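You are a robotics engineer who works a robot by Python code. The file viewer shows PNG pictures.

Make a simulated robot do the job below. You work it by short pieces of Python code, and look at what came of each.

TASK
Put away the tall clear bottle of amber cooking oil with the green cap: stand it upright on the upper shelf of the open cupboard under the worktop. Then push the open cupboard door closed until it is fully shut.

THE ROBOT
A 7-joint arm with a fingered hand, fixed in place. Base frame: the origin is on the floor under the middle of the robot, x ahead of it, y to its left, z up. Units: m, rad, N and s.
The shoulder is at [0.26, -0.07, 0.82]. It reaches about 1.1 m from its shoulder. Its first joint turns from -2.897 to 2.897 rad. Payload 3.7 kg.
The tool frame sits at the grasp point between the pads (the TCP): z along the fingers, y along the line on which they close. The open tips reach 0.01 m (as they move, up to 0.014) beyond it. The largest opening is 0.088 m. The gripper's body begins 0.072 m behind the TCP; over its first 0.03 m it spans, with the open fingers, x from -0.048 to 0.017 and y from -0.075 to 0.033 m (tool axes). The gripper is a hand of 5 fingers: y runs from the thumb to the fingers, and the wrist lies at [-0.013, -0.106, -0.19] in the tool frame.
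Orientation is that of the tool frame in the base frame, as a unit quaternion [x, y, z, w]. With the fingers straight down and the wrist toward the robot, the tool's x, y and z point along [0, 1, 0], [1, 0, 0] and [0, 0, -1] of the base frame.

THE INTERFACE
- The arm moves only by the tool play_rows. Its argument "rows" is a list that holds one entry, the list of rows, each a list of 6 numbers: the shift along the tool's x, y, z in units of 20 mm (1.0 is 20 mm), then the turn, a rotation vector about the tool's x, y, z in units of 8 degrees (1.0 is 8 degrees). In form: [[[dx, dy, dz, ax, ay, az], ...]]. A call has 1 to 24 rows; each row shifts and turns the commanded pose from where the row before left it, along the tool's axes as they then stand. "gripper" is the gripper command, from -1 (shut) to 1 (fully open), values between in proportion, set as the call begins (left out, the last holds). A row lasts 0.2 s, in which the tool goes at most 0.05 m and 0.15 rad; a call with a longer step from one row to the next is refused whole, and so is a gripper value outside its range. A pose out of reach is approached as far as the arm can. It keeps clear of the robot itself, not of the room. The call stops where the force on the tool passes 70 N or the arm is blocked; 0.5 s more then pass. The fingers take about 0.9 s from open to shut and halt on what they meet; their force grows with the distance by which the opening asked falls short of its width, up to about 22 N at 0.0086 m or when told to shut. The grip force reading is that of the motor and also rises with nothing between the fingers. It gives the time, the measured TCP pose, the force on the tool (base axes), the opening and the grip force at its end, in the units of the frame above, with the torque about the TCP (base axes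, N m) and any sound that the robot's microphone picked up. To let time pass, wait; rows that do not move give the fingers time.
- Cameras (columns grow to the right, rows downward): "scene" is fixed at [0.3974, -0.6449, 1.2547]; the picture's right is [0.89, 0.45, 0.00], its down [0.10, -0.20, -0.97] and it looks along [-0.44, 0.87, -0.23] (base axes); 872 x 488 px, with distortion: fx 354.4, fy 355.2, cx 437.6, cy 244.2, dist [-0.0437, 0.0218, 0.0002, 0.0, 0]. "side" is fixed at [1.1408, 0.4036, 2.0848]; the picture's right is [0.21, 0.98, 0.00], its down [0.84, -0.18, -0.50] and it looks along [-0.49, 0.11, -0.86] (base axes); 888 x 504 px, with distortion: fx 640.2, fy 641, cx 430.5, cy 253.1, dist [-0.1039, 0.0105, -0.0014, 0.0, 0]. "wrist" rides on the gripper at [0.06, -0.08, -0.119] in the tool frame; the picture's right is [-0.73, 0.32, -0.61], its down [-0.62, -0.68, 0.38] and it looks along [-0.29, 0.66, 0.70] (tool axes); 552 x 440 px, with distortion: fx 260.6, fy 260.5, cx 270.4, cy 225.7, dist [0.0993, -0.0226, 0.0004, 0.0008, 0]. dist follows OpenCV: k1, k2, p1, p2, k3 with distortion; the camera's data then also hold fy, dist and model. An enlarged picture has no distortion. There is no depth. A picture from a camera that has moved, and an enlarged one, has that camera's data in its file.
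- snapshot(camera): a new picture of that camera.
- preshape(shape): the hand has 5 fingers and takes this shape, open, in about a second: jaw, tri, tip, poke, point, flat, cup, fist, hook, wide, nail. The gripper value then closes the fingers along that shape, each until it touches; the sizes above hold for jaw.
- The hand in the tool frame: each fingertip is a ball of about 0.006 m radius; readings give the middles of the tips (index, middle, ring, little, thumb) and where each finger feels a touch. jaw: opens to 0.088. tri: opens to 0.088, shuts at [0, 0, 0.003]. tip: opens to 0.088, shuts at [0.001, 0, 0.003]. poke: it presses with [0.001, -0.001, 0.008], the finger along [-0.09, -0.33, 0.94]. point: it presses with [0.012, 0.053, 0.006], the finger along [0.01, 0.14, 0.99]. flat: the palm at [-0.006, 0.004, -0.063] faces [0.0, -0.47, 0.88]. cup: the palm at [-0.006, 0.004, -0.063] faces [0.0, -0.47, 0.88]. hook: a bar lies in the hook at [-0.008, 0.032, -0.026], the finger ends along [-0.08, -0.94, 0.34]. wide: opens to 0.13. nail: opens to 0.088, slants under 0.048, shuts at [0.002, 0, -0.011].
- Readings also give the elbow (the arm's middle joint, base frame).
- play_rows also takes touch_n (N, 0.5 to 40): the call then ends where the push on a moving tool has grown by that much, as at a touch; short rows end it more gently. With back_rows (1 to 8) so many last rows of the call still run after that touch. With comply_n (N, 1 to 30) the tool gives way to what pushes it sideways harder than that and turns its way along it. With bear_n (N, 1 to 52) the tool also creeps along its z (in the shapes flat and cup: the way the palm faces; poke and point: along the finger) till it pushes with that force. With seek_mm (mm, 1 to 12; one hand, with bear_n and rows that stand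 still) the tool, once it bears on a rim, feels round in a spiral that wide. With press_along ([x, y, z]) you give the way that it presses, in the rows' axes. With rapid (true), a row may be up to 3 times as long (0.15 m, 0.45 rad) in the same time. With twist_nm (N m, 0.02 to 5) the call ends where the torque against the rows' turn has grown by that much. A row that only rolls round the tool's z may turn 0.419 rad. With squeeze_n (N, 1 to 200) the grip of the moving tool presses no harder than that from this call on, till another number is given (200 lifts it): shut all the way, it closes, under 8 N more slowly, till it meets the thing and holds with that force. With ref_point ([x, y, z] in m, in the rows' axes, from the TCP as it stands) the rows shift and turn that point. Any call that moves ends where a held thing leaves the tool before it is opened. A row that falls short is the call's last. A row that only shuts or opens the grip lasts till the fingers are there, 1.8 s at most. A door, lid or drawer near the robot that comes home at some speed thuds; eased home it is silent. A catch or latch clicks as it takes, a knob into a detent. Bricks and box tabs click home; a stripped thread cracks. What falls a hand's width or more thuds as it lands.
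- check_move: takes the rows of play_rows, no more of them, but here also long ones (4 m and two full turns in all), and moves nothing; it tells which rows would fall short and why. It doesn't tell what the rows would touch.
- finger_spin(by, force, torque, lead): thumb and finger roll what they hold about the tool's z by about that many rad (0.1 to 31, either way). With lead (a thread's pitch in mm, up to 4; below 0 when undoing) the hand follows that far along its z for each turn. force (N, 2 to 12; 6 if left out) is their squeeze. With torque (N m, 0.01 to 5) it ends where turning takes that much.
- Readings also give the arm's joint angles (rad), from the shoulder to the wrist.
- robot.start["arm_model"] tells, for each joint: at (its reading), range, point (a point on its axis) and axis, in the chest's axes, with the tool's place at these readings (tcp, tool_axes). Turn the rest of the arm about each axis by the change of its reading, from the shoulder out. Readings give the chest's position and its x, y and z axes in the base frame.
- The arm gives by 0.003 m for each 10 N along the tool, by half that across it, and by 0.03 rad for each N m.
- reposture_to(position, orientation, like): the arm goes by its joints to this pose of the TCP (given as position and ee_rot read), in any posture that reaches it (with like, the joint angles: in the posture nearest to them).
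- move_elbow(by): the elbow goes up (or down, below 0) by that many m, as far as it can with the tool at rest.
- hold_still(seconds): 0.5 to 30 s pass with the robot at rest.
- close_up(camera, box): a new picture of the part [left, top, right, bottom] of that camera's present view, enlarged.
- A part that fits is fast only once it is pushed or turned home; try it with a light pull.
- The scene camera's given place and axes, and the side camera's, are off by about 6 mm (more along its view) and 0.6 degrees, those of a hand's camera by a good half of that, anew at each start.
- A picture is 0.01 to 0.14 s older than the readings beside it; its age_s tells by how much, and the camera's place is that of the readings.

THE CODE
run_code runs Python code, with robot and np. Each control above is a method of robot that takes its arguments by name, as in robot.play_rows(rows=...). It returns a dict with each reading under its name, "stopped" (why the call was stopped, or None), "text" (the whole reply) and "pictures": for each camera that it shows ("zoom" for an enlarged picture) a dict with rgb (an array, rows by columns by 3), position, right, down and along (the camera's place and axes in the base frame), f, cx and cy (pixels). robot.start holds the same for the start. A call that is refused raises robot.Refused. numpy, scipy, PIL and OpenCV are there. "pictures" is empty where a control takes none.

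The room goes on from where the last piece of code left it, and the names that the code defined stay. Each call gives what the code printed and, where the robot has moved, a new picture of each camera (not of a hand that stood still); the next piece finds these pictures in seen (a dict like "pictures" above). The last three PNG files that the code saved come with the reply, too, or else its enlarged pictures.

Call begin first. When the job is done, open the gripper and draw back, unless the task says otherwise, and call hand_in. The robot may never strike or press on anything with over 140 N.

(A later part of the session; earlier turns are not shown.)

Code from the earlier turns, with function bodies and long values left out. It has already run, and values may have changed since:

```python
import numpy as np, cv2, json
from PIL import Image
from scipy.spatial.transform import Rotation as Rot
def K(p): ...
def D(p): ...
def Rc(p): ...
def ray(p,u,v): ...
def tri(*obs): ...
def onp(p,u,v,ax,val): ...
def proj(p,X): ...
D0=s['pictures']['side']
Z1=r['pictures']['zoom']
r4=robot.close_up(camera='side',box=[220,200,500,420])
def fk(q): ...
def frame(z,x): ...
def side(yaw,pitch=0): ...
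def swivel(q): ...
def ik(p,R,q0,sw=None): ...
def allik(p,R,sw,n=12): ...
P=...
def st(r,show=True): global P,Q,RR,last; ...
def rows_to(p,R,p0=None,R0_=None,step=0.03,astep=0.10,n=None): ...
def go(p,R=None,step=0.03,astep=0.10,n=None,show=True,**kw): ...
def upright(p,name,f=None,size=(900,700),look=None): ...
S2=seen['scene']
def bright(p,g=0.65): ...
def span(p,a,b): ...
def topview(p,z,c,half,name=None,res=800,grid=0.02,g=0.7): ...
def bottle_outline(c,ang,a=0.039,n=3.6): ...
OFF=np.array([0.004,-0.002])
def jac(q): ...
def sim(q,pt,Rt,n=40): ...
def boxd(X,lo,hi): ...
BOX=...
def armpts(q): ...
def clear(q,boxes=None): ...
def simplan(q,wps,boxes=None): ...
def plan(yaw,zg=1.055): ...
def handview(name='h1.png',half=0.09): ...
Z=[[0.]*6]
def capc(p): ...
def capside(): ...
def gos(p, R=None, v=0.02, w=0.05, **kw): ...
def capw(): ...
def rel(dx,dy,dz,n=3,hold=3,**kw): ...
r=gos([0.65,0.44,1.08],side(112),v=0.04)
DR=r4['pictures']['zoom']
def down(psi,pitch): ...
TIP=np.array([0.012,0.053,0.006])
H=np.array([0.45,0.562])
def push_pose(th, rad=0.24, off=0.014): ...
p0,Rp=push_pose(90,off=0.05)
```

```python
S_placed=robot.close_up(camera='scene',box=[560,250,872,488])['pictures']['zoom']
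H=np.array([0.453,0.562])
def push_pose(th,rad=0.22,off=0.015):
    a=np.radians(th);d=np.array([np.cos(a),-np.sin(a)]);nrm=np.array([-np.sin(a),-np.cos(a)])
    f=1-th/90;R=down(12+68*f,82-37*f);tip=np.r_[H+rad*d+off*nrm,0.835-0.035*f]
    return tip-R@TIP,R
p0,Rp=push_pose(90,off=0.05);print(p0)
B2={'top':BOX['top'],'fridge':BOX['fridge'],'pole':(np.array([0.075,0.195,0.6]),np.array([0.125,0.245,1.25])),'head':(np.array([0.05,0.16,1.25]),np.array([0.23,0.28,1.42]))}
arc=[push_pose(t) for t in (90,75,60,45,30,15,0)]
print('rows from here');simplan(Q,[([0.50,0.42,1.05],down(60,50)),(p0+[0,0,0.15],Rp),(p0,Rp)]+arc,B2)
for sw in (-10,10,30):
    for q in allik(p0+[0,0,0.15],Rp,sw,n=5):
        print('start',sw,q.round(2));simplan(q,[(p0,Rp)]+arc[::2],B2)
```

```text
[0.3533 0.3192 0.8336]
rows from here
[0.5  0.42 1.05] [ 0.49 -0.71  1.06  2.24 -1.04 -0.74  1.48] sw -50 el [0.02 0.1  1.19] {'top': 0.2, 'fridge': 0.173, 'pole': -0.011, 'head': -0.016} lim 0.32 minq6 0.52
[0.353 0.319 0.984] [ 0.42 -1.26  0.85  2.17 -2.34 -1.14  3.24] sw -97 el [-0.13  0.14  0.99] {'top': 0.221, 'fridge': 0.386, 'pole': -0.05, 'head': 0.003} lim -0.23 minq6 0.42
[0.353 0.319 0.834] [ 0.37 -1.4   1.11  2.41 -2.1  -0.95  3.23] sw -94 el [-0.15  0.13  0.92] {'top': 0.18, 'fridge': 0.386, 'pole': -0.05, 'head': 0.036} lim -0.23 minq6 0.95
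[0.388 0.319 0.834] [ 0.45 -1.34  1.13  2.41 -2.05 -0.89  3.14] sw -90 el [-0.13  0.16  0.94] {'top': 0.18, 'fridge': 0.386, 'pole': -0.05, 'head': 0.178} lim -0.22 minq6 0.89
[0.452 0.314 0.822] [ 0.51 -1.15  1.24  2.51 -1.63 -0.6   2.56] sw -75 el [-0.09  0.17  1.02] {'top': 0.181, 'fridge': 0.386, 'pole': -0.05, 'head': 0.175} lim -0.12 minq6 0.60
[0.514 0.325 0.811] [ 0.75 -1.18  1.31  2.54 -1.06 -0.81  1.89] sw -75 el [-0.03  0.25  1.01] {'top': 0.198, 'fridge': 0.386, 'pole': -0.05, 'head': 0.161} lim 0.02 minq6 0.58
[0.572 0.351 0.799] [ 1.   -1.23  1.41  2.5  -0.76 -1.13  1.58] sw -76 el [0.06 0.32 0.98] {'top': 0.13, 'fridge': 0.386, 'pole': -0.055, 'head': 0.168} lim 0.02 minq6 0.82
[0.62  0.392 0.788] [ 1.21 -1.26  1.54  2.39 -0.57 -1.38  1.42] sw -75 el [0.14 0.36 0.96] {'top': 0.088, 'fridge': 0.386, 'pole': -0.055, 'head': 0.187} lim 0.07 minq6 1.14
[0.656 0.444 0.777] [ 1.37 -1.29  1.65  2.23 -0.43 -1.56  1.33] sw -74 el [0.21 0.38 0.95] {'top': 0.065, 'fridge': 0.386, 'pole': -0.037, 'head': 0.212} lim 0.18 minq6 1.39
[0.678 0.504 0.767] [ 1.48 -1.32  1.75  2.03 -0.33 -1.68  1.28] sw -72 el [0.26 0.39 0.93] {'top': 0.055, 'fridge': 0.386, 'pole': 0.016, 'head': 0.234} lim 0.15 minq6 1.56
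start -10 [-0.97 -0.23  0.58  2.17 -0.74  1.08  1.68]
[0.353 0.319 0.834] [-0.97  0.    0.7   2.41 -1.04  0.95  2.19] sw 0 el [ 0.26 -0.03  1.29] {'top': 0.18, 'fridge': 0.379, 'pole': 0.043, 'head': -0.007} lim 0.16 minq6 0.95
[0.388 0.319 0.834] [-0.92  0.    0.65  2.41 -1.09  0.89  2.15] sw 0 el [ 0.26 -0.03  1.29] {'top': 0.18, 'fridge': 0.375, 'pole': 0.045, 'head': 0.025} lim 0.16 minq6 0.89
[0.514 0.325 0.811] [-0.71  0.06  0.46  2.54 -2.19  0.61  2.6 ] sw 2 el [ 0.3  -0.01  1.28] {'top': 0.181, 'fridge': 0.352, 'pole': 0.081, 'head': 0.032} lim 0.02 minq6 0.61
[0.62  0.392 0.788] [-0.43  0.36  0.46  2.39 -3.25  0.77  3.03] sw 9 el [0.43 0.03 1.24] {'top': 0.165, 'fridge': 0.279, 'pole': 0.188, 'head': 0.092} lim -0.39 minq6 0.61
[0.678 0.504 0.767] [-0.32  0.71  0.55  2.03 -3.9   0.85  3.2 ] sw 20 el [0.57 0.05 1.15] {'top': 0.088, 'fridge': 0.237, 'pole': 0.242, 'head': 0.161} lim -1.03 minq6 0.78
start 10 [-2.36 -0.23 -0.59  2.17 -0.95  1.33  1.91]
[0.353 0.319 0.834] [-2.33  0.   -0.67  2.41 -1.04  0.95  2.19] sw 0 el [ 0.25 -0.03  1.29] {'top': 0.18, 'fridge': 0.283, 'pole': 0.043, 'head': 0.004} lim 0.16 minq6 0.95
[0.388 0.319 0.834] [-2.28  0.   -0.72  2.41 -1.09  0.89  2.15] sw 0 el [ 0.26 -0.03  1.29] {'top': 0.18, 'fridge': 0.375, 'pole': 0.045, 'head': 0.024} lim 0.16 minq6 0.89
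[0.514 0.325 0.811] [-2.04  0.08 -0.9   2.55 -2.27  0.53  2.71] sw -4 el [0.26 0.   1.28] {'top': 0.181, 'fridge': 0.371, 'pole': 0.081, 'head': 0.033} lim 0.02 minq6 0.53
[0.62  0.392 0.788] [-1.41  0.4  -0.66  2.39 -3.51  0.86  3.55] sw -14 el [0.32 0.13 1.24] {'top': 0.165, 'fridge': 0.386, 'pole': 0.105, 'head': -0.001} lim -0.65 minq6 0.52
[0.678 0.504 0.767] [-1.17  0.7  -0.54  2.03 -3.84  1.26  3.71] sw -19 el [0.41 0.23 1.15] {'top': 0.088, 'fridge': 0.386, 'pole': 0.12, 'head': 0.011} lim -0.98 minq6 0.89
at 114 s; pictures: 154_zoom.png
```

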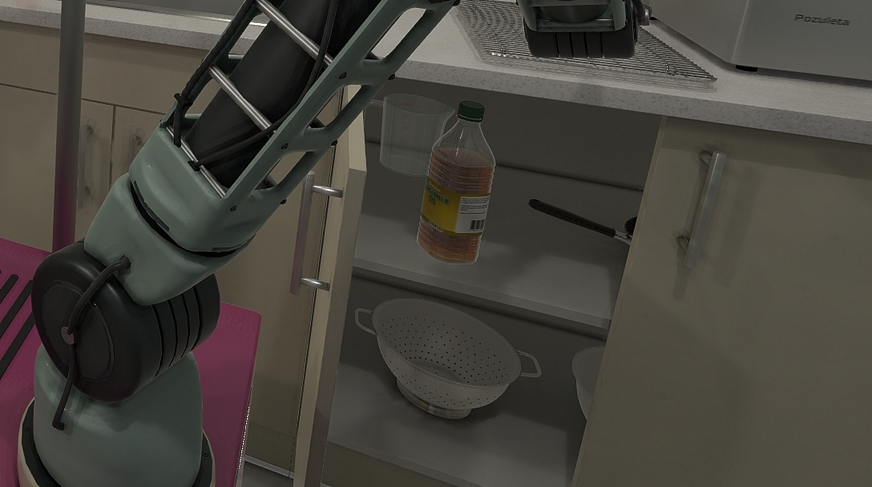

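```python
def hand(head,pitch,roll=0):
    a_=np.radians(head);b_=np.radians(pitch);a=np.array([np.cos(a_)*np.cos(b_),np.sin(a_)*np.cos(b_),-np.sin(b_)])
    b=Rot.from_rotvec(a*np.radians(-roll)).apply([np.sin(a_),-np.cos(a_),0])
    y=0.602*a+0.798*b;z=0.798*a-0.602*b
    return np.stack([np.cross(y,z),y,z],1)
print(hand(75,0).round(2),hand(0,53,90).round(2))
def mk(h0,p0_,h1,p1,roll0,roll1,rad=0.21):
    def pose(th,off=0.015):
        a=np.radians(th);d=np.array([np.cos(a),-np.sin(a)]);nrm=np.array([-np.sin(a),-np.cos(a)])
        f=1-th/90;R=hand(h0+(h1-h0)*f,p0_+(p1-p0_)*f,roll0+(roll1-roll0)*f);tip=np.r_[H+rad*d+off*nrm,0.835-0.035*f]
        return tip-R@TIP,R
    return pose
for prm in [(40,40,70,20,0,0),(40,40,70,20,30,30),(30,45,65,20,30,30),(50,35,70,15,20,20)]:
    pose=mk(*prm);p0,Rp=pose(90,0.045)
    for sw in (15,):
        q,e=ik(p0+[0,0,0.09],Rp,np.array([-0.5,0.1,0.9,2.3,1.5,-0.6,-0.3]),None)
        print(prm,'start',q.round(2),round(e,4),'sw',round(swivel(q)),clear(q,B2));simplan(q,[(p0,Rp)]+[pose(t) for t in (90,60,30,0)],B2)
```

```text
[[-0.    0.93 -0.37]
 [ 0.    0.37  0.93]
 [ 1.    0.   -0.  ]] [[ 0.  1. -0.]
 [ 1. -0.  0.]
 [ 0. -0. -1.]]
(40, 40, 70, 20, 0, 0) start [-0.75 -0.31  0.73  2.44  2.18 -0.48  0.03] 0.0 sw -16 {'top': 0.21, 'fridge': 0.386, 'pole': 0.052, 'head': 0.058}
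[0.356 0.359 0.849] [-0.51 -0.11  1.07  2.56  1.6  -0.55  0.69] sw -6 el [ 0.21 -0.05  1.29] {'top': 0.196, 'fridge': 0.386, 'pole': 0.052, 'head': 0.059} lim 0.00 minq6 0.45
[0.386 0.359 0.849] [-0.47 -0.1   1.02  2.57  1.5  -0.51  0.71] sw -6 el [ 0.22 -0.05  1.29] {'top': 0.196, 'fridge': 0.386, 'pole': 0.054, 'head': 0.057} lim 0.00 minq6 0.51
[0.491 0.369 0.833] [-0.3   0.09  0.85  2.57  0.53 -0.55  1.2 ] sw 4 el [ 0.32 -0.02  1.28] {'top': 0.196, 'fridge': 0.33, 'pole': 0.088, 'head': 0.058} lim -0.02 minq6 0.49
[0.575 0.43  0.817] [-0.2   0.41  0.82  2.39  0.12 -0.64  1.18] sw 17 el [0.46 0.   1.24] {'top': 0.147, 'fridge': 0.24, 'pole': 0.209, 'head': 0.114} lim -0.00 minq6 0.55
[0.613 0.524 0.801] [-0.24  0.68  0.83  2.13 -0.12 -0.63  1.12] sw 28 el [0.56 0.03 1.17] {'top': 0.069, 'fridge': 0.222, 'pole': 0.242, 'head': 0.198} lim 0.19 minq6 0.63
(40, 40, 70, 20, 30, 30) start [-0.84 -0.31  0.62  2.46  2.14 -0.49 -0.49] 0.0 sw -14 {'top': 0.22, 'fridge': 0.386, 'pole': 0.06, 'head': 0.065}
[0.354 0.343 0.836] [-0.67 -0.12  0.89  2.59  1.57 -0.54  0.18] sw -6 el [ 0.22 -0.06  1.29] {'top': 0.207, 'fridge': 0.386, 'pole': 0.06, 'head': 0.066} lim -0.02 minq6 0.46
[0.384 0.343 0.836] [-0.63 -0.11  0.83  2.59  1.46 -0.5   0.21] sw -5 el [ 0.22 -0.06  1.29] {'top': 0.207, 'fridge': 0.386, 'pole': 0.062, 'head': 0.065} lim -0.02 minq6 0.50
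[0.494 0.354 0.819] [-0.46  0.07  0.63  2.58  0.42 -0.53  0.76] sw 3 el [ 0.31 -0.02  1.28] {'top': 0.207, 'fridge': 0.339, 'pole': 0.096, 'head': 0.066} lim -0.04 minq6 0.47
[0.58  0.418 0.802] [-0.33  0.36  0.63  2.38 -0.03 -0.63  0.83] sw 12 el [0.44 0.02 1.25] {'top': 0.154, 'fridge': 0.266, 'pole': 0.2, 'head': 0.11} lim -0.01 minq6 0.53
[0.622 0.514 0.785] [-0.34  0.62  0.66  2.12 -0.26 -0.64  0.8 ] sw 21 el [0.53 0.05 1.18] {'top': 0.074, 'fridge': 0.249, 'pole': 0.242, 'head': 0.17} lim 0.19 minq6 0.63
(30, 45, 65, 20, 30, 30) start [-0.81 -0.25  0.7   2.36  2.32 -0.68 -0.51] 0.0 sw -12 {'top': 0.204, 'fridge': 0.386, 'pole': 0.05, 'head': 0.037}
[0.354 0.352 0.84 ] [-0.72 -0.06  0.89  2.49  1.91 -0.68 -0.  ] sw -3 el [ 0.24 -0.05  1.29] {'top': 0.186, 'fridge': 0.386, 'pole': 0.05, 'head': 0.039} lim 0.08 minq6 0.65
[0.384 0.352 0.84 ] [-0.67 -0.05  0.84  2.49  1.86 -0.63 -0.02] sw -3 el [ 0.24 -0.04  1.29] {'top': 0.186, 'fridge': 0.383, 'pole': 0.052, 'head': 0.043} lim 0.08 minq6 0.63
[0.491 0.362 0.821] [-0.5   0.07  0.69  2.53  0.89 -0.51  0.47] sw 3 el [ 0.31 -0.01  1.28] {'top': 0.187, 'fridge': 0.344, 'pole': 0.086, 'head': 0.046} lim 0.03 minq6 0.51
[0.578 0.423 0.803] [-0.33  0.36  0.7   2.38  0.28 -0.63  0.65] sw 13 el [0.43 0.02 1.25] {'top': 0.145, 'fridge': 0.271, 'pole': 0.194, 'head': 0.097} lim 0.04 minq6 0.52
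[0.619 0.518 0.785] [-0.32  0.64  0.73  2.14 -0.04 -0.68  0.63] sw 24 el [0.54 0.05 1.18] {'top': 0.07, 'fridge': 0.246, 'pole': 0.242, 'head': 0.166} lim 0.20 minq6 0.64
(50, 35, 70, 15, 20, 20) start [-0.72 -0.39  0.65  2.55  1.79 -0.23 -0.12] 0.0 sw -18 {'top': 0.232, 'fridge': 0.386, 'pole': 0.076, 'head': 0.092}
[0.355 0.339 0.836] [-0.74 -0.12  0.76  2.68  1.05 -0.52  0.7 ] sw -6 el [ 0.22 -0.07  1.29] {'top': 0.224, 'fridge': 0.386, 'pole': 0.076, 'head': 0.084} lim -0.11 minq6 0.21
[0.385 0.339 0.836] [-0.71 -0.11  0.68  2.67  0.9  -0.49  0.76] sw -5 el [ 0.23 -0.06  1.29] {'top': 0.224, 'fridge': 0.386, 'pole': 0.078, 'head': 0.083} lim -0.11 minq6 0.49
[0.494 0.354 0.819] [-0.55  0.11  0.47  2.63  0.08 -0.66  1.13] sw 3 el [ 0.32 -0.01  1.28] {'top': 0.217, 'fridge': 0.332, 'pole': 0.112, 'head': 0.083} lim -0.11 minq6 0.49
[0.579 0.42  0.802] [-0.46  0.37  0.44  2.41 -0.22 -0.77  1.15] sw 9 el [0.43 0.04 1.24] {'top': 0.161, 'fridge': 0.284, 'pole': 0.203, 'head': 0.108} lim -0.05 minq6 0.67
[0.618 0.519 0.786] [-0.5   0.6   0.46  2.14 -0.34 -0.81  1.12] sw 14 el [0.51 0.09 1.18] {'top': 0.08, 'fridge': 0.283, 'pole': 0.242, 'head': 0.156} lim 0.17 minq6 0.78
at 114 s; pictures: none, as the robot has not moved
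```

```python
print('head',tri((S2,521,150),(D0,230,47)),tri((S2,508,120),(D0,226,25)))
B2['head']=(np.array([0.06,0.17,1.27]),np.array([0.21,0.27,1.42]))
def mk(h0,p0_,h1,p1,roll0,roll1,rad=0.21):
    def pose(th,off=0.015):
        a=np.radians(th);d=np.array([np.cos(a),-np.sin(a)]);nrm=np.array([-np.sin(a),-np.cos(a)])
        f=1-th/90;g=max(f,0)**2;R=hand(h0+(h1-h0)*g,p0_+(p1-p0_)*g,roll0+(roll1-roll0)*f);tip=np.r_[H+rad*d+off*nrm,0.84-0.035*g]
        return tip-R@TIP,R
    return pose
for prm in [(25,50,60,22,20,20,0.20),(30,52,60,22,10,10,0.20)]:
    pose=mk(*prm);p0,Rp=pose(90,0.045)
    q,e=ik(p0+[0,0,0.08],Rp,np.array([-0.3,0.1,1.1,2.3,1.9,-0.6,-0.1]),None)
    print(prm,'start',q.round(2),round(e,4),'sw',round(swivel(q)),clear(q,B2));simplan(q,[(p0,Rp)]+[pose(t) for t in (90,75,60,45,30,15,0)],B2)
    for t in np.linspace(0,1,9):
        qq=Q+(q-Q)*t;p_,R_,P_,_=fk(qq);print('   ',p_.round(2),'tip',(p_+R_@TIP).round(2),'el',P_[3].round(2),clear(qq,B2))
```

```text
head (array([0.1778, 0.2369, 1.2831]), [0.0013, 0.0013]) (array([0.1553, 0.2356, 1.3386]), [0.0204, 0.0204])
(25, 50, 60, 22, 20, 20, 0.2) start [-0.58 -0.21  0.91  2.27  2.48 -0.76 -0.4 ] 0.0 sw -12 {'top': 0.181, 'fridge': 0.386, 'pole': 0.049, 'head': 0.034}
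[0.356 0.373 0.852] [-0.51 -0.01  1.11  2.39  2.11 -0.75  0.04] sw -1 el [ 0.25 -0.03  1.29] {'top': 0.161, 'fridge': 0.379, 'pole': 0.05, 'head': 0.035} lim 0.18 minq6 0.72
[0.386 0.373 0.852] [-0.46 -0.01  1.06  2.39  2.08 -0.7  -0.  ] sw -1 el [ 0.26 -0.03  1.29] {'top': 0.161, 'fridge': 0.376, 'pole': 0.061, 'head': 0.05} lim 0.18 minq6 0.70
[0.438 0.375 0.851] [-0.4   0.02  1.    2.38  1.97 -0.63 -0.04] sw 1 el [ 0.28 -0.02  1.29] {'top': 0.16, 'fridge': 0.363, 'pole': 0.091, 'head': 0.057} lim 0.18 minq6 0.63
[0.487 0.389 0.846] [-0.36  0.1   0.94  2.35  1.76 -0.59  0.02] sw 5 el [ 0.31 -0.01  1.28] {'top': 0.15, 'fridge': 0.337, 'pole': 0.136, 'head': 0.076} lim 0.19 minq6 0.59
[0.53  0.413 0.838] [-0.35  0.21  0.89  2.32  1.45 -0.58  0.14] sw 10 el [0.36 0.   1.27] {'top': 0.133, 'fridge': 0.309, 'pole': 0.18, 'head': 0.109} lim 0.21 minq6 0.58
[0.564 0.445 0.827] [-0.33  0.33  0.88  2.28  1.09 -0.6   0.3 ] sw 15 el [0.42 0.02 1.25] {'top': 0.11, 'fridge': 0.28, 'pole': 0.222, 'head': 0.142} lim 0.25 minq6 0.58
[0.589 0.483 0.813] [-0.28  0.5   0.91  2.23  0.7  -0.67  0.42] sw 23 el [0.49 0.03 1.22] {'top': 0.082, 'fridge': 0.248, 'pole': 0.242, 'head': 0.175} lim 0.29 minq6 0.60
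[0.603 0.526 0.796] [-0.22  0.71  0.96  2.16  0.31 -0.74  0.47] sw 32 el [0.57 0.03 1.16] {'top': 0.059, 'fridge': 0.22, 'pole': 0.242, 'head': 0.234} lim 0.34 minq6 0.68
    [0.65 0.44 1.08] tip [0.7  0.47 1.09] el [ 0.46 -0.12  1.24] {'top': 0.198, 'fridge': 0.158, 'pole': 0.242, 'head': 0.297}
    [0.63 0.47 1.08] tip [0.68 0.49 1.09] el [ 0.43 -0.08  1.25] {'top': 0.172, 'fridge': 0.199, 'pole': 0.242, 'head': 0.253}
    [0.61 0.49 1.07] tip [0.66 0.5  1.08] el [ 0.4  -0.06  1.27] {'top': 0.155, 'fridge': 0.242, 'pole': 0.242, 'head': 0.211}
    [0.59 0.49 1.05] tip [0.64 0.5  1.06] el [ 0.36 -0.04  1.28] {'top': 0.144, 'fridge': 0.283, 'pole': 0.242, 'head': 0.172}
    [0.56 0.48 1.03] tip [0.62 0.48 1.04] el [ 0.33 -0.03  1.28] {'top': 0.139, 'fridge': 0.32, 'pole': 0.209, 'head': 0.125}
    [0.53 0.46 1.01] tip [0.58 0.46 1.02] el [ 0.29 -0.03  1.29] {'top': 0.141, 'fridge': 0.354, 'pole': 0.164, 'head': 0.084}
    [0.48 0.44 0.98] tip [0.54 0.43 0.99] el [ 0.25 -0.04  1.29] {'top': 0.149, 'fridge': 0.383, 'pole': 0.122, 'head': 0.05}
    [0.43 0.41 0.96] tip [0.48 0.39 0.95] el [ 0.21 -0.05  1.29] {'top': 0.163, 'fridge': 0.386, 'pole': 0.083, 'head': 0.032}
    [0.36 0.37 0.93] tip [0.41 0.36 0.92] el [ 0.18 -0.08  1.28] {'top': 0.181, 'fridge': 0.386, 'pole': 0.049, 'head': 0.034}
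(30, 52, 60, 22, 10, 10, 0.2) start [-0.63 -0.22  0.84  2.27  2.56 -0.7  -0.39] 0.0 sw -12 {'top': 0.186, 'fridge': 0.386, 'pole': 0.057, 'head': 0.036}
[0.358 0.375 0.858] [-0.51 -0.06  1.05  2.39  2.19 -0.64  0.04] sw -4 el [ 0.24 -0.04  1.29] {'top': 0.164, 'fridge': 0.386, 'pole': 0.058, 'head': 0.037} lim 0.17 minq6 0.63
[0.388 0.375 0.858] [-0.47 -0.05  1.    2.39  2.17 -0.6  -0.  ] sw -3 el [ 0.24 -0.04  1.29] {'top': 0.164, 'fridge': 0.386, 'pole': 0.069, 'head': 0.052} lim 0.17 minq6 0.60
[0.44  0.377 0.856] [-0.41 -0.01  0.94  2.38  2.06 -0.53 -0.03] sw -1 el [ 0.26 -0.03  1.29] {'top': 0.163, 'fridge': 0.371, 'pole': 0.098, 'head': 0.058} lim 0.17 minq6 0.53
[0.488 0.39  0.851] [-0.37  0.07  0.89  2.35  1.82 -0.49  0.06] sw 3 el [ 0.3  -0.02  1.28] {'top': 0.152, 'fridge': 0.344, 'pole': 0.137, 'head': 0.076} lim 0.19 minq6 0.49
[0.531 0.415 0.844] [-0.37  0.18  0.84  2.31  1.47 -0.48  0.24] sw 8 el [ 0.35 -0.    1.27] {'top': 0.134, 'fridge': 0.314, 'pole': 0.18, 'head': 0.106} lim 0.21 minq6 0.48
[0.565 0.448 0.833] [-0.34  0.31  0.85  2.27  1.07 -0.53  0.45] sw 14 el [0.41 0.02 1.26] {'top': 0.11, 'fridge': 0.284, 'pole': 0.217, 'head': 0.138} lim 0.25 minq6 0.48
[0.588 0.487 0.819] [-0.28  0.49  0.9   2.22  0.68 -0.63  0.59] sw 22 el [0.48 0.03 1.22] {'top': 0.081, 'fridge': 0.25, 'pole': 0.242, 'head': 0.17} lim 0.30 minq6 0.53
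[0.601 0.53  0.802] [-0.24  0.7   0.95  2.16  0.31 -0.74  0.65] sw 32 el [0.56 0.04 1.16] {'top': 0.056, 'fridge': 0.225, 'pole': 0.242, 'head': 0.23} lim 0.34 minq6 0.64
    [0.65 0.44 1.08] tip [0.7  0.47 1.09] el [ 0.46 -0.12  1.24] {'top': 0.198, 'fridge': 0.158, 'pole': 0.242, 'head': 0.297}
    [0.63 0.47 1.07] tip [0.68 0.49 1.09] el [ 0.43 -0.08  1.26] {'top': 0.171, 'fridge': 0.2, 'pole': 0.242, 'head': 0.252}
    [0.62 0.49 1.06] tip [0.67 0.5  1.07] el [ 0.4  -0.05  1.27] {'top': 0.153, 'fridge': 0.244, 'pole': 0.242, 'head': 0.209}
    [0.6  0.49 1.05] tip [0.65 0.49 1.05] el [ 0.36 -0.03  1.28] {'top': 0.143, 'fridge': 0.285, 'pole': 0.242, 'head': 0.17}
    [0.57 0.48 1.03] tip [0.62 0.48 1.03] el [ 0.32 -0.03  1.28] {'top': 0.14, 'fridge': 0.323, 'pole': 0.209, 'head': 0.125}
    [0.53 0.46 1.  ] tip [0.59 0.45 1.01] el [ 0.28 -0.03  1.29] {'top': 0.143, 'fridge': 0.357, 'pole': 0.165, 'head': 0.084}
    [0.49 0.43 0.98] tip [0.54 0.42 0.98] el [ 0.24 -0.04  1.29] {'top': 0.152, 'fridge': 0.385, 'pole': 0.125, 'head': 0.052}
    [0.43 0.4  0.96] tip [0.48 0.39 0.95] el [ 0.21 -0.06  1.29] {'top': 0.167, 'fridge': 0.386, 'pole': 0.089, 'head': 0.035}
    [0.36 0.37 0.94] tip [0.41 0.36 0.92] el [ 0.18 -0.09  1.28] {'top': 0.186, 'fridge': 0.386, 'pole': 0.057, 'head': 0.036}
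at 114 s; pictures: none, as the robot has not moved
```

```python
r=st(robot.preshape(shape='point'));print(r['fingertips'])
pose=mk(25,50,60,22,20,20,0.20);p0,Rp=pose(90,0.04)
qs,e=ik(p0+[0,0,0.095],Rp,np.array([-0.3,0.1,1.1,2.3,1.9,-0.6,-0.1]),None);print(qs,e)
qm=Q+(qs-Q)*0.55;pm,Rm,_,_=fk(qm)
r=st(robot.reposture_to(position=pm.tolist(),orientation=Rot.from_matrix(Rm).as_quat().tolist(),like=qm.tolist()))
if np.abs(Q-qm).max()<0.4 and not r['stopped']:
    r=st(robot.reposture_to(position=(p0+[0,0,0.095]).tolist(),orientation=Rot.from_matrix(Rp).as_quat().tolist(),like=qs.tolist()))
print(P+np.array(r['fingertips'])@RR.T)
```

```text
t 115.7 stop None P [0.6525 0.4392 1.079 ] yaw 111.8 pitch 0.1 xax [0.004 0.003 1.   ] F [0.5, 0.1, -0.2] T [-0.01, -0.04, 0.0] w 0.0 g 0.0 el [0.4596, -0.1162, 1.2404] sw 28 q [ 0.433  0.431  1.375  2.053 -0.742 -0.527  1.791]
[[0.012, 0.0554, -0.0013], [-0.0077, -0.0065, -0.0463], [-0.021, -0.0092, -0.0484], [-0.0325, -0.0091, -0.0511], [0.0165, 0.0283, -0.0216]]
[-0.6061 -0.2243  0.8681  2.2459  2.5121 -0.7724 -0.4637] 9.356651083336315e-08
t 118.5 stop None P [0.5599 0.4753 1.034 ] yaw 77.0 pitch 16.5 xax [0.091 0.27  0.958] F [0.0, 0.4, 1.3] T [0.0, -0.01, 0.02] w 0.0806 g 0.0 el [0.3053, -0.0299, 1.2829] sw 4 q [-0.101  0.07   1.134  2.157  1.051 -0.658  0.55 ]
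t 121.0 stop None P [0.3611 0.3742 0.9475] yaw 82.9 pitch 48.1 xax [0.503 0.618 0.605] F [0.1, -0.3, -0.9] T [0.01, 0.02, 0.03] w 0.0806 g 0.1 el [0.1778, -0.0864, 1.2812] sw -13 q [-0.614 -0.227  0.864  2.244  2.51  -0.775 -0.463]
[[0.4126 0.3585 0.9396]
 [0.3483 0.3403 0.9802]
 [0.3395 0.3295 0.9765]
 [0.3342 0.3221 0.9727]
 [0.3892 0.3568 0.9662]]
at 121 s; pictures: scene, wrist, side
```

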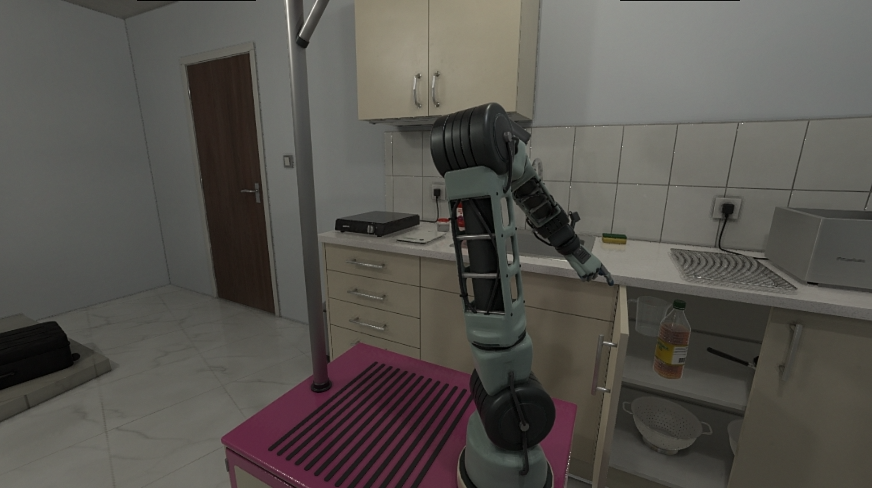

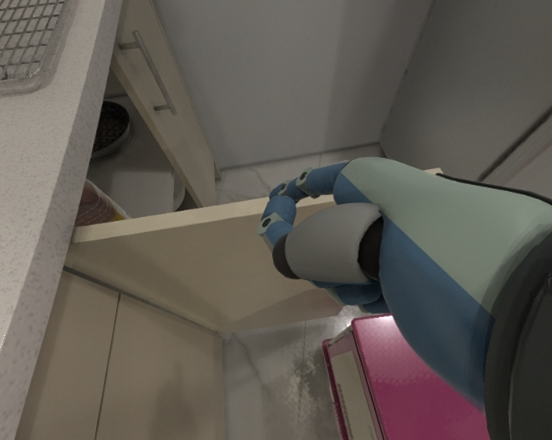

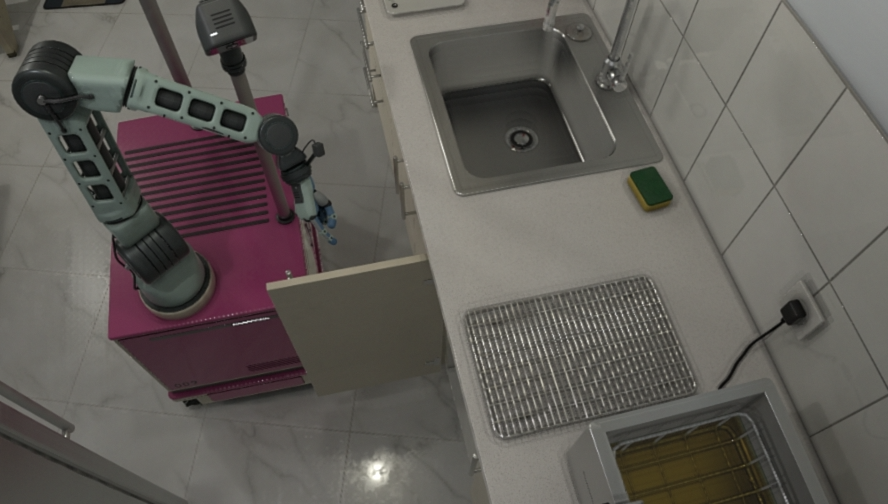

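```python
def follow(poses,**kw):
    rows=[];pa,Ra=P,RR
    for pt,R in poses:
        rows+=rows_to(pt,R,p0=pa,R0_=Ra,n=1);pa,Ra=pt,R
    r=st(robot.play_rows(rows=[rows],**kw));print('   tip',(P+RR@np.array(r['fingertips'][0])).round(4));return r
r=go(p0,Rp,step=0.006,touch_n=4)
if not r['stopped']:
    r=follow([pose(90,o) for o in np.linspace(0.04,0.015,6)[1:]]+[pose(t) for t in np.linspace(90,60,19)[1:]],touch_n=12)
```

```text
t 125.2 stop None P [0.3597 0.3726 0.8534] yaw 82.4 pitch 48.0 xax [0.51  0.61  0.606] F [0.9, -0.1, -0.3] T [-0.01, 0.0, -0.03] w 0.0806 g 0.1 el [0.2538, -0.0331, 1.2862] sw -1 q [-0.499 -0.016  1.105  2.382  2.119 -0.752  0.028]
    {"joints allow a turn about the tool's z of": [3.316, -0.698]}
t 130.8 stop None P [0.4865 0.3904 0.8446] yaw 84.1 pitch 46.5 xax [0.44  0.631 0.639] F [0.5, 0.7, 1.3] T [0.05, -0.01, -0.04] w 0.0 g 0.2 el [0.3163, -0.0121, 1.2798] sw 5 q [-0.377  0.105  0.934  2.347  1.77  -0.595  0.01 ]
    {"joints allow a turn about the tool's z of": [4.363, -0.873]}
   tip [0.5392 0.3783 0.8386]
at 131 s; pictures: scene, wrist, side
```

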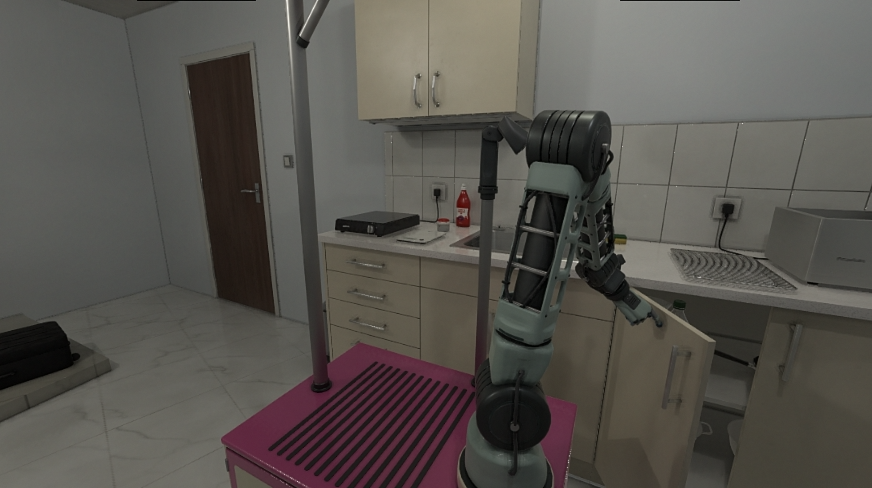

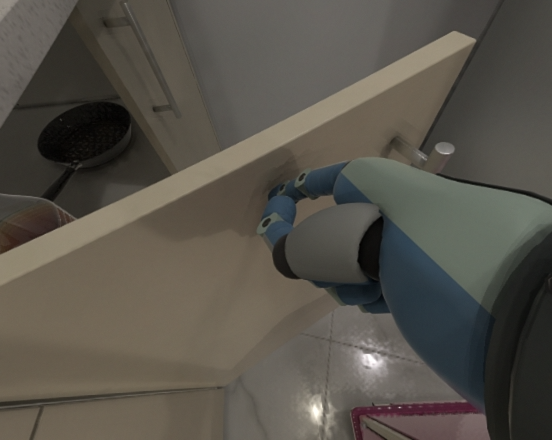

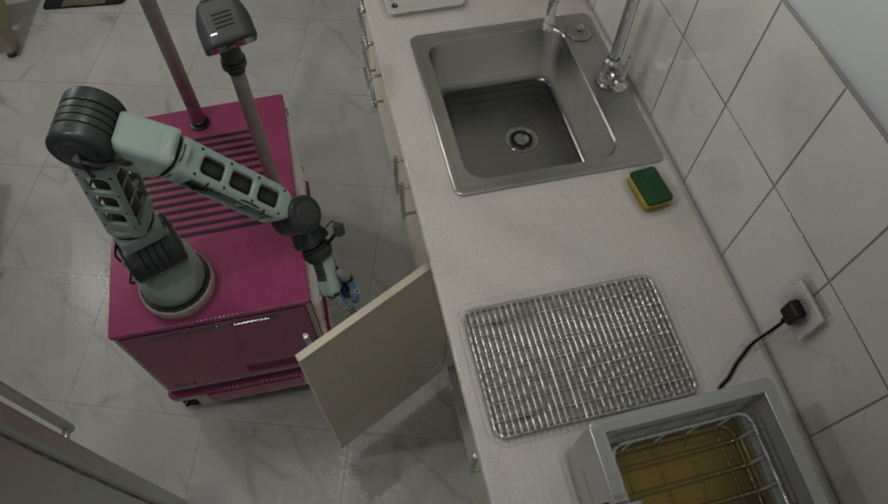

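```python
r=follow([pose(t) for t in np.linspace(60,30,21)[1:]],touch_n=12)
if not r['stopped']: r=follow([pose(t) for t in np.linspace(30,12,15)[1:]],touch_n=10)
print(r['text'])
```

```text
t 135.2 stop None P [0.5643 0.4446 0.8269] yaw 88.9 pitch 40.2 xax [0.215 0.628 0.748] F [0.1, 0.2, 0.4] T [0.0, 0.0, 0.02] w 0.0 g 0.1 el [0.4174, 0.0195, 1.2528] sw 15 q [-0.319  0.335  0.89   2.278  1.086 -0.602  0.298]
    {"joints allow a turn about the tool's z of": [4.887, -6.283]}
   tip [0.6187 0.4438 0.8276]
t 138.6 stop None P [0.5947 0.4922 0.8104] yaw 95.0 pitch 35.0 xax [0.013 0.576 0.817] F [0.5, -0.1, 0.3] T [0.0, 0.01, 0.02] w 0.0 g 0.1 el [0.501, 0.0294, 1.2056] sw 24 q [-0.267  0.534  0.922  2.213  0.628 -0.679  0.417]
    {"joints allow a turn about the tool's z of": [5.236, -6.283]}
   tip [0.6478 0.5015 0.8173]
clock: 138.6
position: [0.5947, 0.4922, 0.8104]
ee_rot: [0.62, 0.635, 0.301, -0.35]
wrist_force: [0.5, -0.1, 0.3]
wrist_torque: [0.0, 0.01, 0.02]
width: 0.0
grip_force: 0.1
shape: point
fingertips: [[0.0117, 0.0531, -0.0002], [-0.0076, -0.0059, -0.0479], [-0.0209, -0.0078, -0.053], [-0.0305, -0.0082, -0.0555], [0.0147, 0.0263, -0.0231]]
joint angles: [-0.267, 0.534, 0.922, 2.213, 0.628, -0.679, 0.417]
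elbow: [0.501, 0.0294, 1.2056]
joints allow a turn about the tool's z of: [5.236, -6.283]
chest position: [0.2614, 0.0006, 0.8191]
chest axes: [[1.0, 0.0, -0.0011], [0.0, 1.0, -0.0003], [0.0011, 0.0003, 1.0]]
at 139 s; pictures: scene, wrist, side
```

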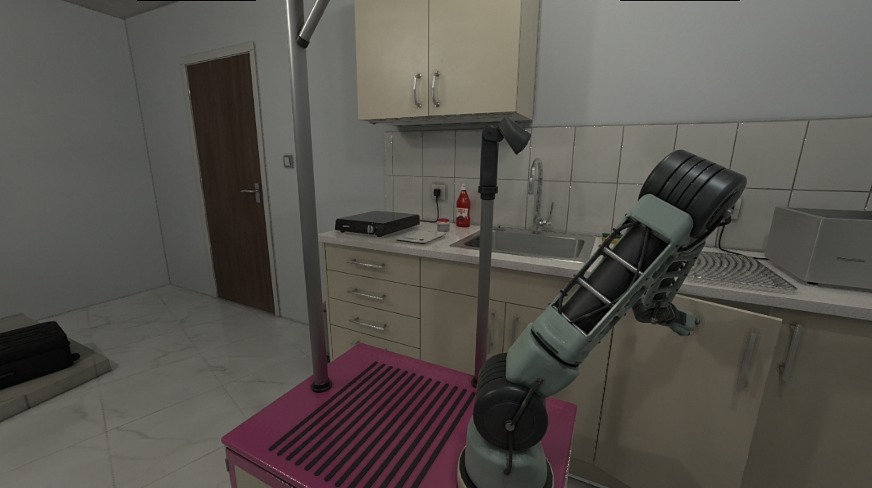

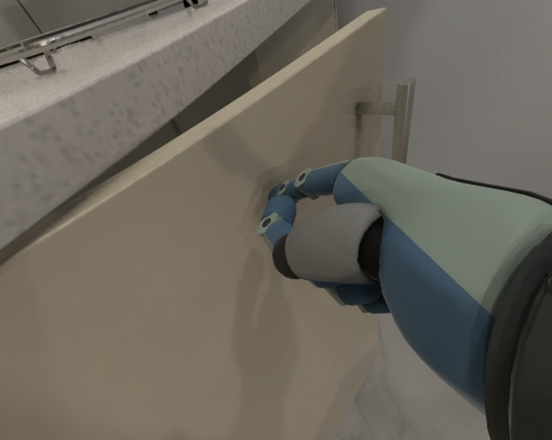

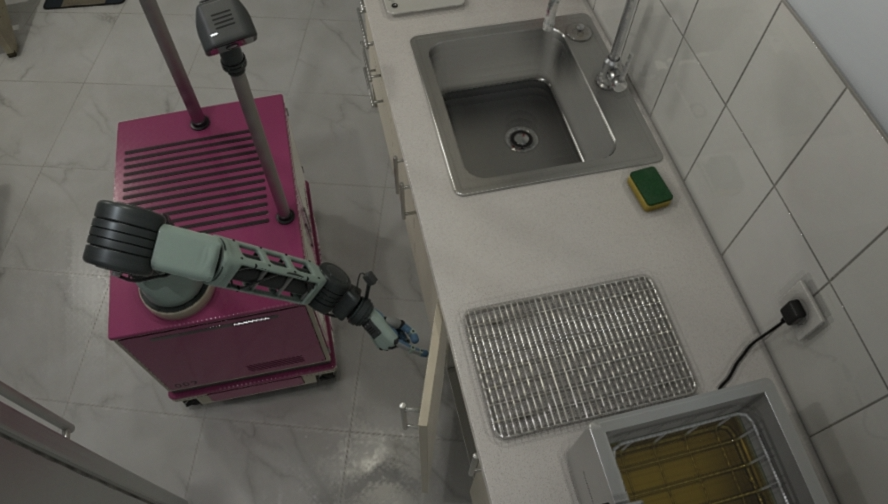

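```python
r=follow([pose(t) for t in np.linspace(12,2,13)[1:]],touch_n=6)
if not r['stopped']:
    r=go(P+[0,0.03,0],RR,step=0.0015,touch_n=6)
print(r['text'])
r=st(robot.hold_still(seconds=0.6));print('tip',P+RR@np.array(r['fingertips'][0]))
```

```text
t 141.5 stop None P [0.6033 0.5197 0.799 ] yaw 99.0 pitch 30.2 xax [-0.096  0.494  0.864] F [0.3, 0.0, 0.5] T [-0.01, 0.03, -0.02] w 0.0 g 0.1 el [0.5536, 0.0342, 1.1707] sw 31 q [-0.234  0.672  0.953  2.171  0.368 -0.737  0.463]
    {"joints allow a turn about the tool's z of": [0.698, -6.283]}
   tip [0.6546 0.5341 0.81  ]
t 146.0 stop None P [0.6005 0.547  0.7991] yaw 98.9 pitch 30.2 xax [-0.095  0.495  0.864] F [0.1, 0.7, -0.5] T [0.01, -0.01, 0.0] w 0.0 g 0.1 el [0.5542, 0.0533, 1.1621] sw 31 q [-0.304  0.693  0.925  2.107  0.415 -0.728  0.429]
    {"joints allow a turn about the tool's z of": [5.411, -6.283], 'heard': 'click'}
clock: 146.0
position: [0.6005, 0.547, 0.7991]
ee_rot: [0.558, 0.664, 0.327, -0.376]
wrist_force: [0.1, 0.7, -0.5]
wrist_torque: [0.01, -0.01, 0.0]
width: 0.0
grip_force: 0.1
shape: point
fingertips: [[0.0119, 0.0523, 0.0003], [-0.0076, -0.0059, -0.0479], [-0.0209, -0.0078, -0.053], [-0.0305, -0.0082, -0.0555], [0.0147, 0.0263, -0.0231]]
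joint angles: [-0.304, 0.693, 0.925, 2.107, 0.415, -0.728, 0.429]
elbow: [0.5542, 0.0533, 1.1621]
joints allow a turn about the tool's z of: [5.411, -6.283]
chest position: [0.2614, 0.0007, 0.8191]
chest axes: [[1.0, 0.0, -0.0011], [0.0, 1.0, -0.0005], [0.0011, 0.0005, 1.0]]
heard: click
t 146.6 stop None P [0.6002 0.547  0.7991] yaw 99.0 pitch 30.2 xax [-0.096  0.494  0.864] F [0.3, -0.6, 0.0] T [0.0, -0.01, -0.05] w 0.0 g 0.1 el [0.5542, 0.0533, 1.1621] sw 31 q [-0.304  0.693  0.925  2.108  0.414 -0.728  0.431]
    {'mean force': [0.13, -0.33, 0.18]}
tip [0.6506 0.5618 0.81  ]
at 147 s; pictures: scene, wrist, side
```

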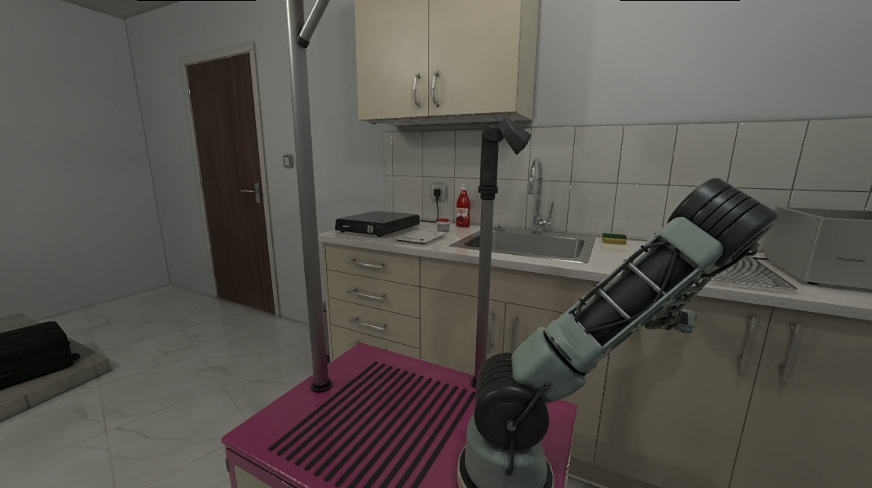

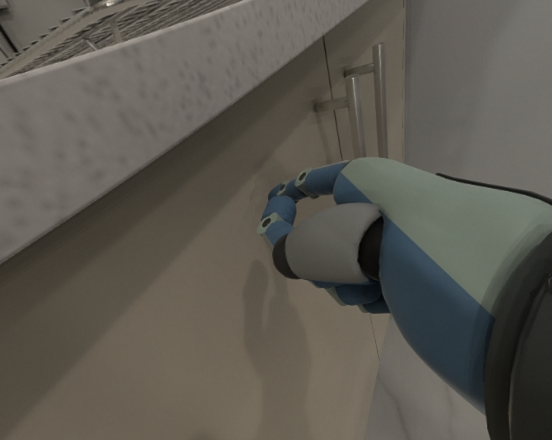

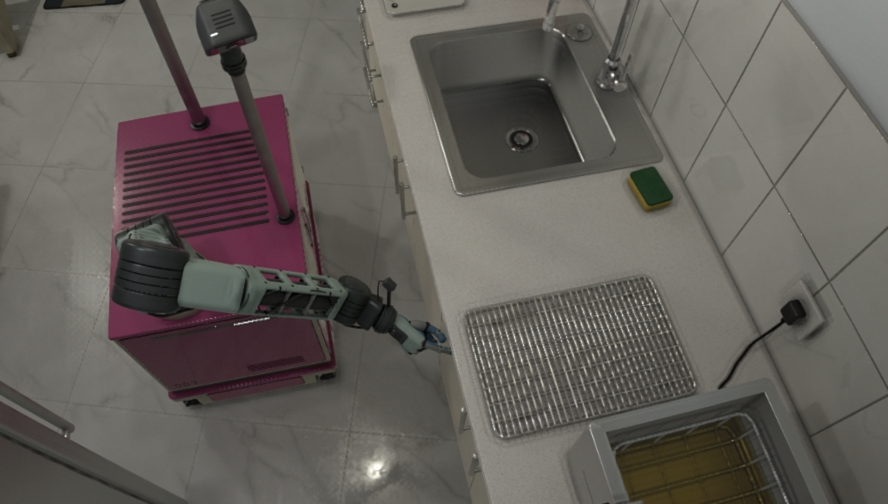

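```python
r=go(P+[0,0.018,0],RR,step=0.001,touch_n=4)
r=st(robot.hold_still(seconds=0.6));print('tip',P+RR@np.array(r['fingertips'][0]))
r=gos(P+[0,-0.12,0.0],RR,v=0.025)
Wn=robot.snapshot(camera='wrist')['pictures']['wrist']
SZ=robot.close_up(camera='scene',box=[700,285,840,420])['pictures']['zoom'];Image.fromarray(bright(SZ)['rgb']).save('sz.png')
DZ=robot.close_up(camera='side',box=[400,330,560,504])['pictures']['zoom'];Image.fromarray(bright(DZ)['rgb']).save('h1.png')
WZ=robot.close_up(camera='wrist',box=[160,0,400,190])['pictures']['zoom'];Image.fromarray(bright(WZ)['rgb']).save('wz.png')
```

```text
t 150.7 stop None P [0.6024 0.5664 0.7976] yaw 99.1 pitch 30.3 xax [-0.096  0.495  0.864] F [-0.8, 0.8, -0.4] T [0.05, -0.01, -0.03] w 0.0 g 0.0 el [0.5575, 0.0674, 1.1547] sw 32 q [-0.333  0.717  0.923  2.065  0.447 -0.726  0.393]
    {"joints allow a turn about the tool's z of": [5.236, -6.283]}
t 151.3 stop None P [0.6023 0.5664 0.7978] yaw 99.0 pitch 30.3 xax [-0.094  0.496  0.863] F [0.7, 0.3, 0.2] T [0.01, -0.02, 0.05] w 0.0 g 0.1 el [0.5575, 0.0674, 1.1547] sw 32 q [-0.333  0.717  0.923  2.065  0.447 -0.726  0.393]
    {'mean force': [0.15, -0.17, -0.28]}
tip [0.6527 0.5812 0.8086]
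t 153.2 stop None P [0.6032 0.4466 0.7999] yaw 99.0 pitch 30.2 xax [-0.096  0.494  0.864] F [0.6, -0.1, -0.6] T [0.0, 0.02, -0.01] w 0.0 g 0.0 el [0.5444, -0.0197, 1.1863] sw 30 q [-0.047  0.614  1.028  2.327  0.248 -0.75   0.546]
    {"joints allow a turn about the tool's z of": [0.698, -6.283]}
at 153 s; pictures: scene, wrist, side, sz.png, h1.png, wz.png
```

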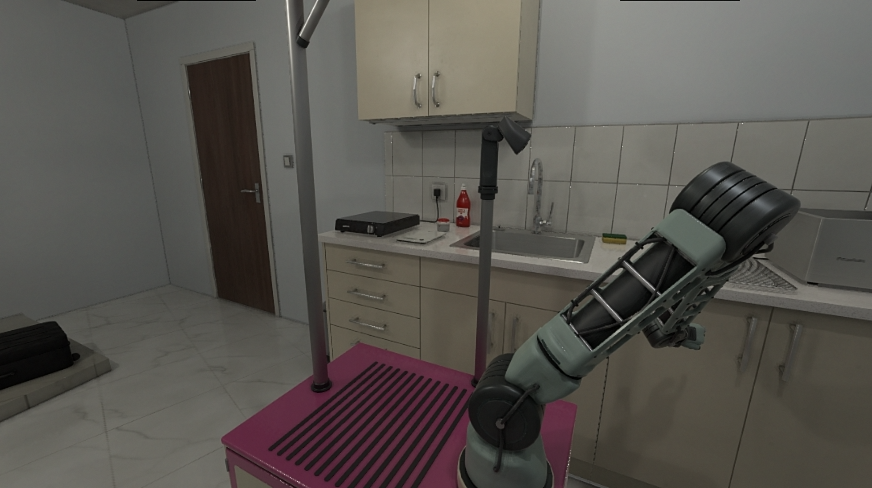

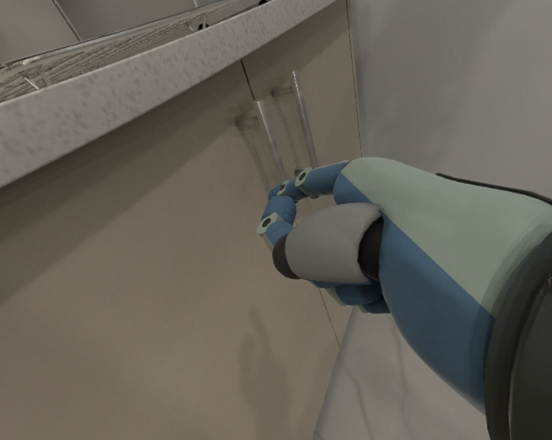

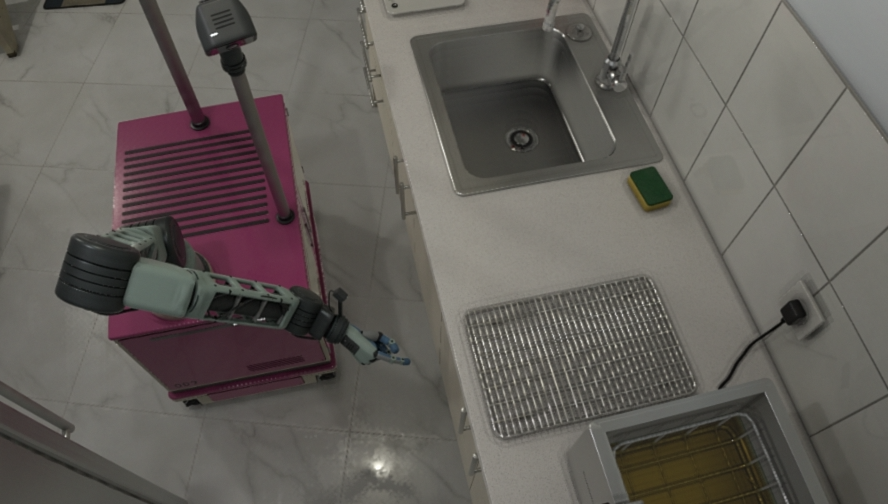

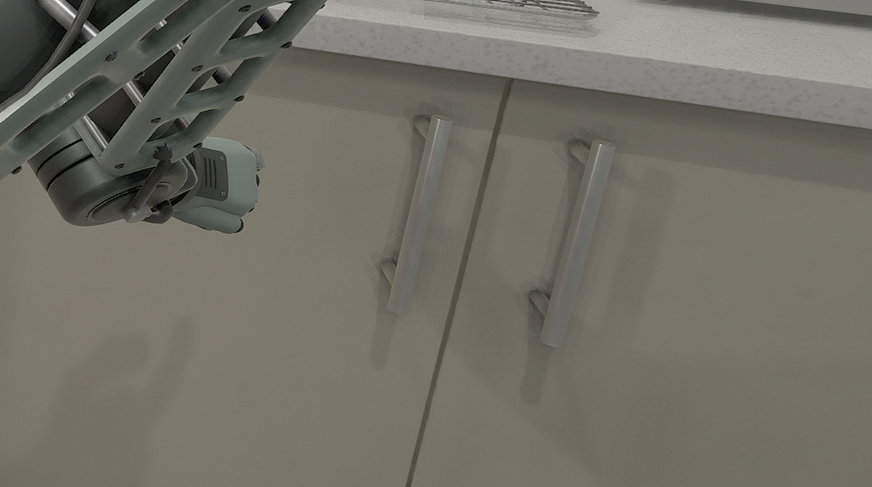

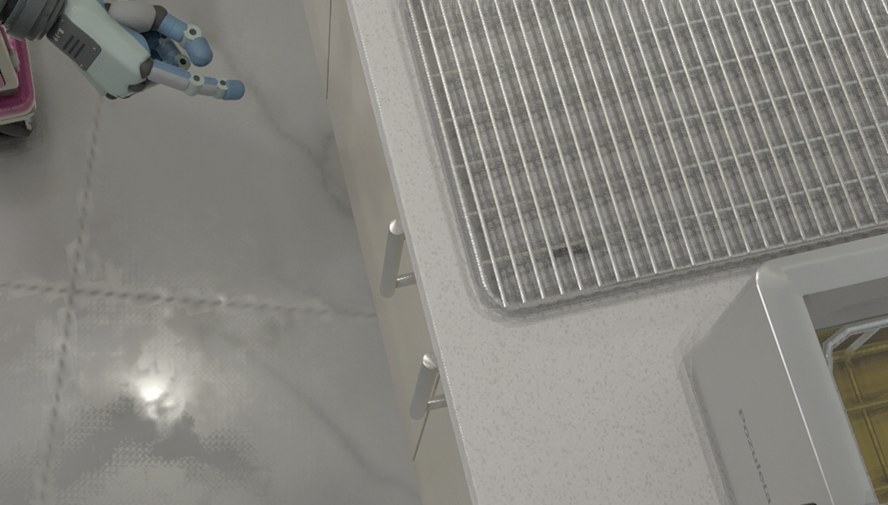

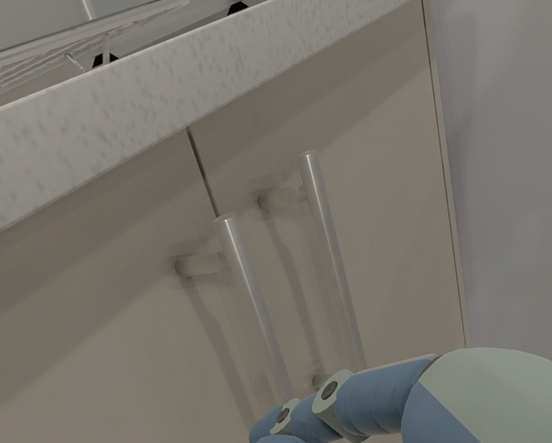

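```python
print('L handle top',tri((DZ,396,226),(SZ,441,118),(WZ,226,216)))
print('R handle top',tri((DZ,430,360),(SZ,603,143),(WZ,309,153)))
print('L post',tri((SZ,420,124),(WZ,183,266)),'R post',tri((SZ,577,150),(WZ,265,200)))
r=gos([0.64,0.45,0.73],RR,v=0.025)
r=gos([0.66,0.555,0.72],RR,v=0.02)
print(clear(Q))
r=go(P+[0,0.036,0],RR,step=0.0015,touch_n=3.5)
r=st(robot.hold_still(seconds=0.6));print('tip',P+RR@np.array(r['fingertips'][0]))
```

```text
L handle top (array([0.7875, 0.5487, 0.8395]), [0.0079, 0.0092, 0.0035])
R handle top (array([0.8809, 0.5492, 0.8389]), [0.0083, 0.0101, 0.0037])
L post (array([0.7731, 0.5704, 0.8265]), [0.0018, 0.0018]) R post (array([0.8664, 0.5733, 0.8245]), [0.0024, 0.0024])
t 154.7 stop None P [0.6386 0.4498 0.7284] yaw 99.0 pitch 30.2 xax [-0.096  0.494  0.864] F [0.1, 0.1, 0.3] T [0.02, 0.02, 0.02] w 0.0 g 0.1 el [0.6133, -0.0097, 1.1208] sw 36 q [-0.072  0.817  0.941  2.272  0.126 -0.831  0.487]
    {"joints allow a turn about the tool's z of": [0.873, -6.109]}
t 157.0 stop None P [0.6602 0.5561 0.7201] yaw 99.0 pitch 30.3 xax [-0.094  0.496  0.863] F [0.1, 0.0, 0.4] T [-0.01, 0.03, 0.0] w 0.0 g 0.1 el [0.6184, 0.0706, 1.0861] sw 37 q [-0.286  0.901  0.869  2.007  0.244 -0.752  0.414]
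    {"joints allow a turn about the tool's z of": [0.698, -6.109]}
{'door': 0.054, 'top': 0.082, 'fridge': 0.236, 'rdoor': 0.158}
t 159.6 stop stopped in row 11: the force on the tool changed by as much as was asked; the commanded pose now lies on the row's line, as far along as the tool got P [0.6594 0.5683 0.7199] yaw 98.9 pitch 30.3 xax [-0.096  0.496  0.863] F [0.5, -0.4, -0.6] T [0.04, 0.02, 0.0] w 0.0805 g 0.1 el [0.6162, 0.0771, 1.088] sw 37 q [-0.311  0.906  0.86   1.983  0.262 -0.749  0.405]
    {'touch': [[0.0158, 0.0572, 0.0039], None, None, None, None], "joints allow a turn about the tool's z of": [0.698, -6.109], 'stopped in row 11': "the force on the tool changed by as much as was asked; the commanded pose now lies on the row's line, as far along as the tool got"}
t 160.2 stop None P [0.6594 0.5683 0.72  ] yaw 98.9 pitch 30.3 xax [-0.096  0.496  0.863] F [0.1, 0.2, -0.8] T [0.03, 0.01, -0.05] w 0.0805 g 0.0 el [0.6162, 0.0771, 1.088] sw 37 q [-0.311  0.906  0.86   1.983  0.262 -0.749  0.405]
    {'mean force': [0.23, -0.5, -0.15], 'touch': [[0.0159, 0.0568, 0.0042], None, None, None, None]}
tip [0.7098 0.583  0.7309]
at 160 s; pictures: scene, wrist, side
```

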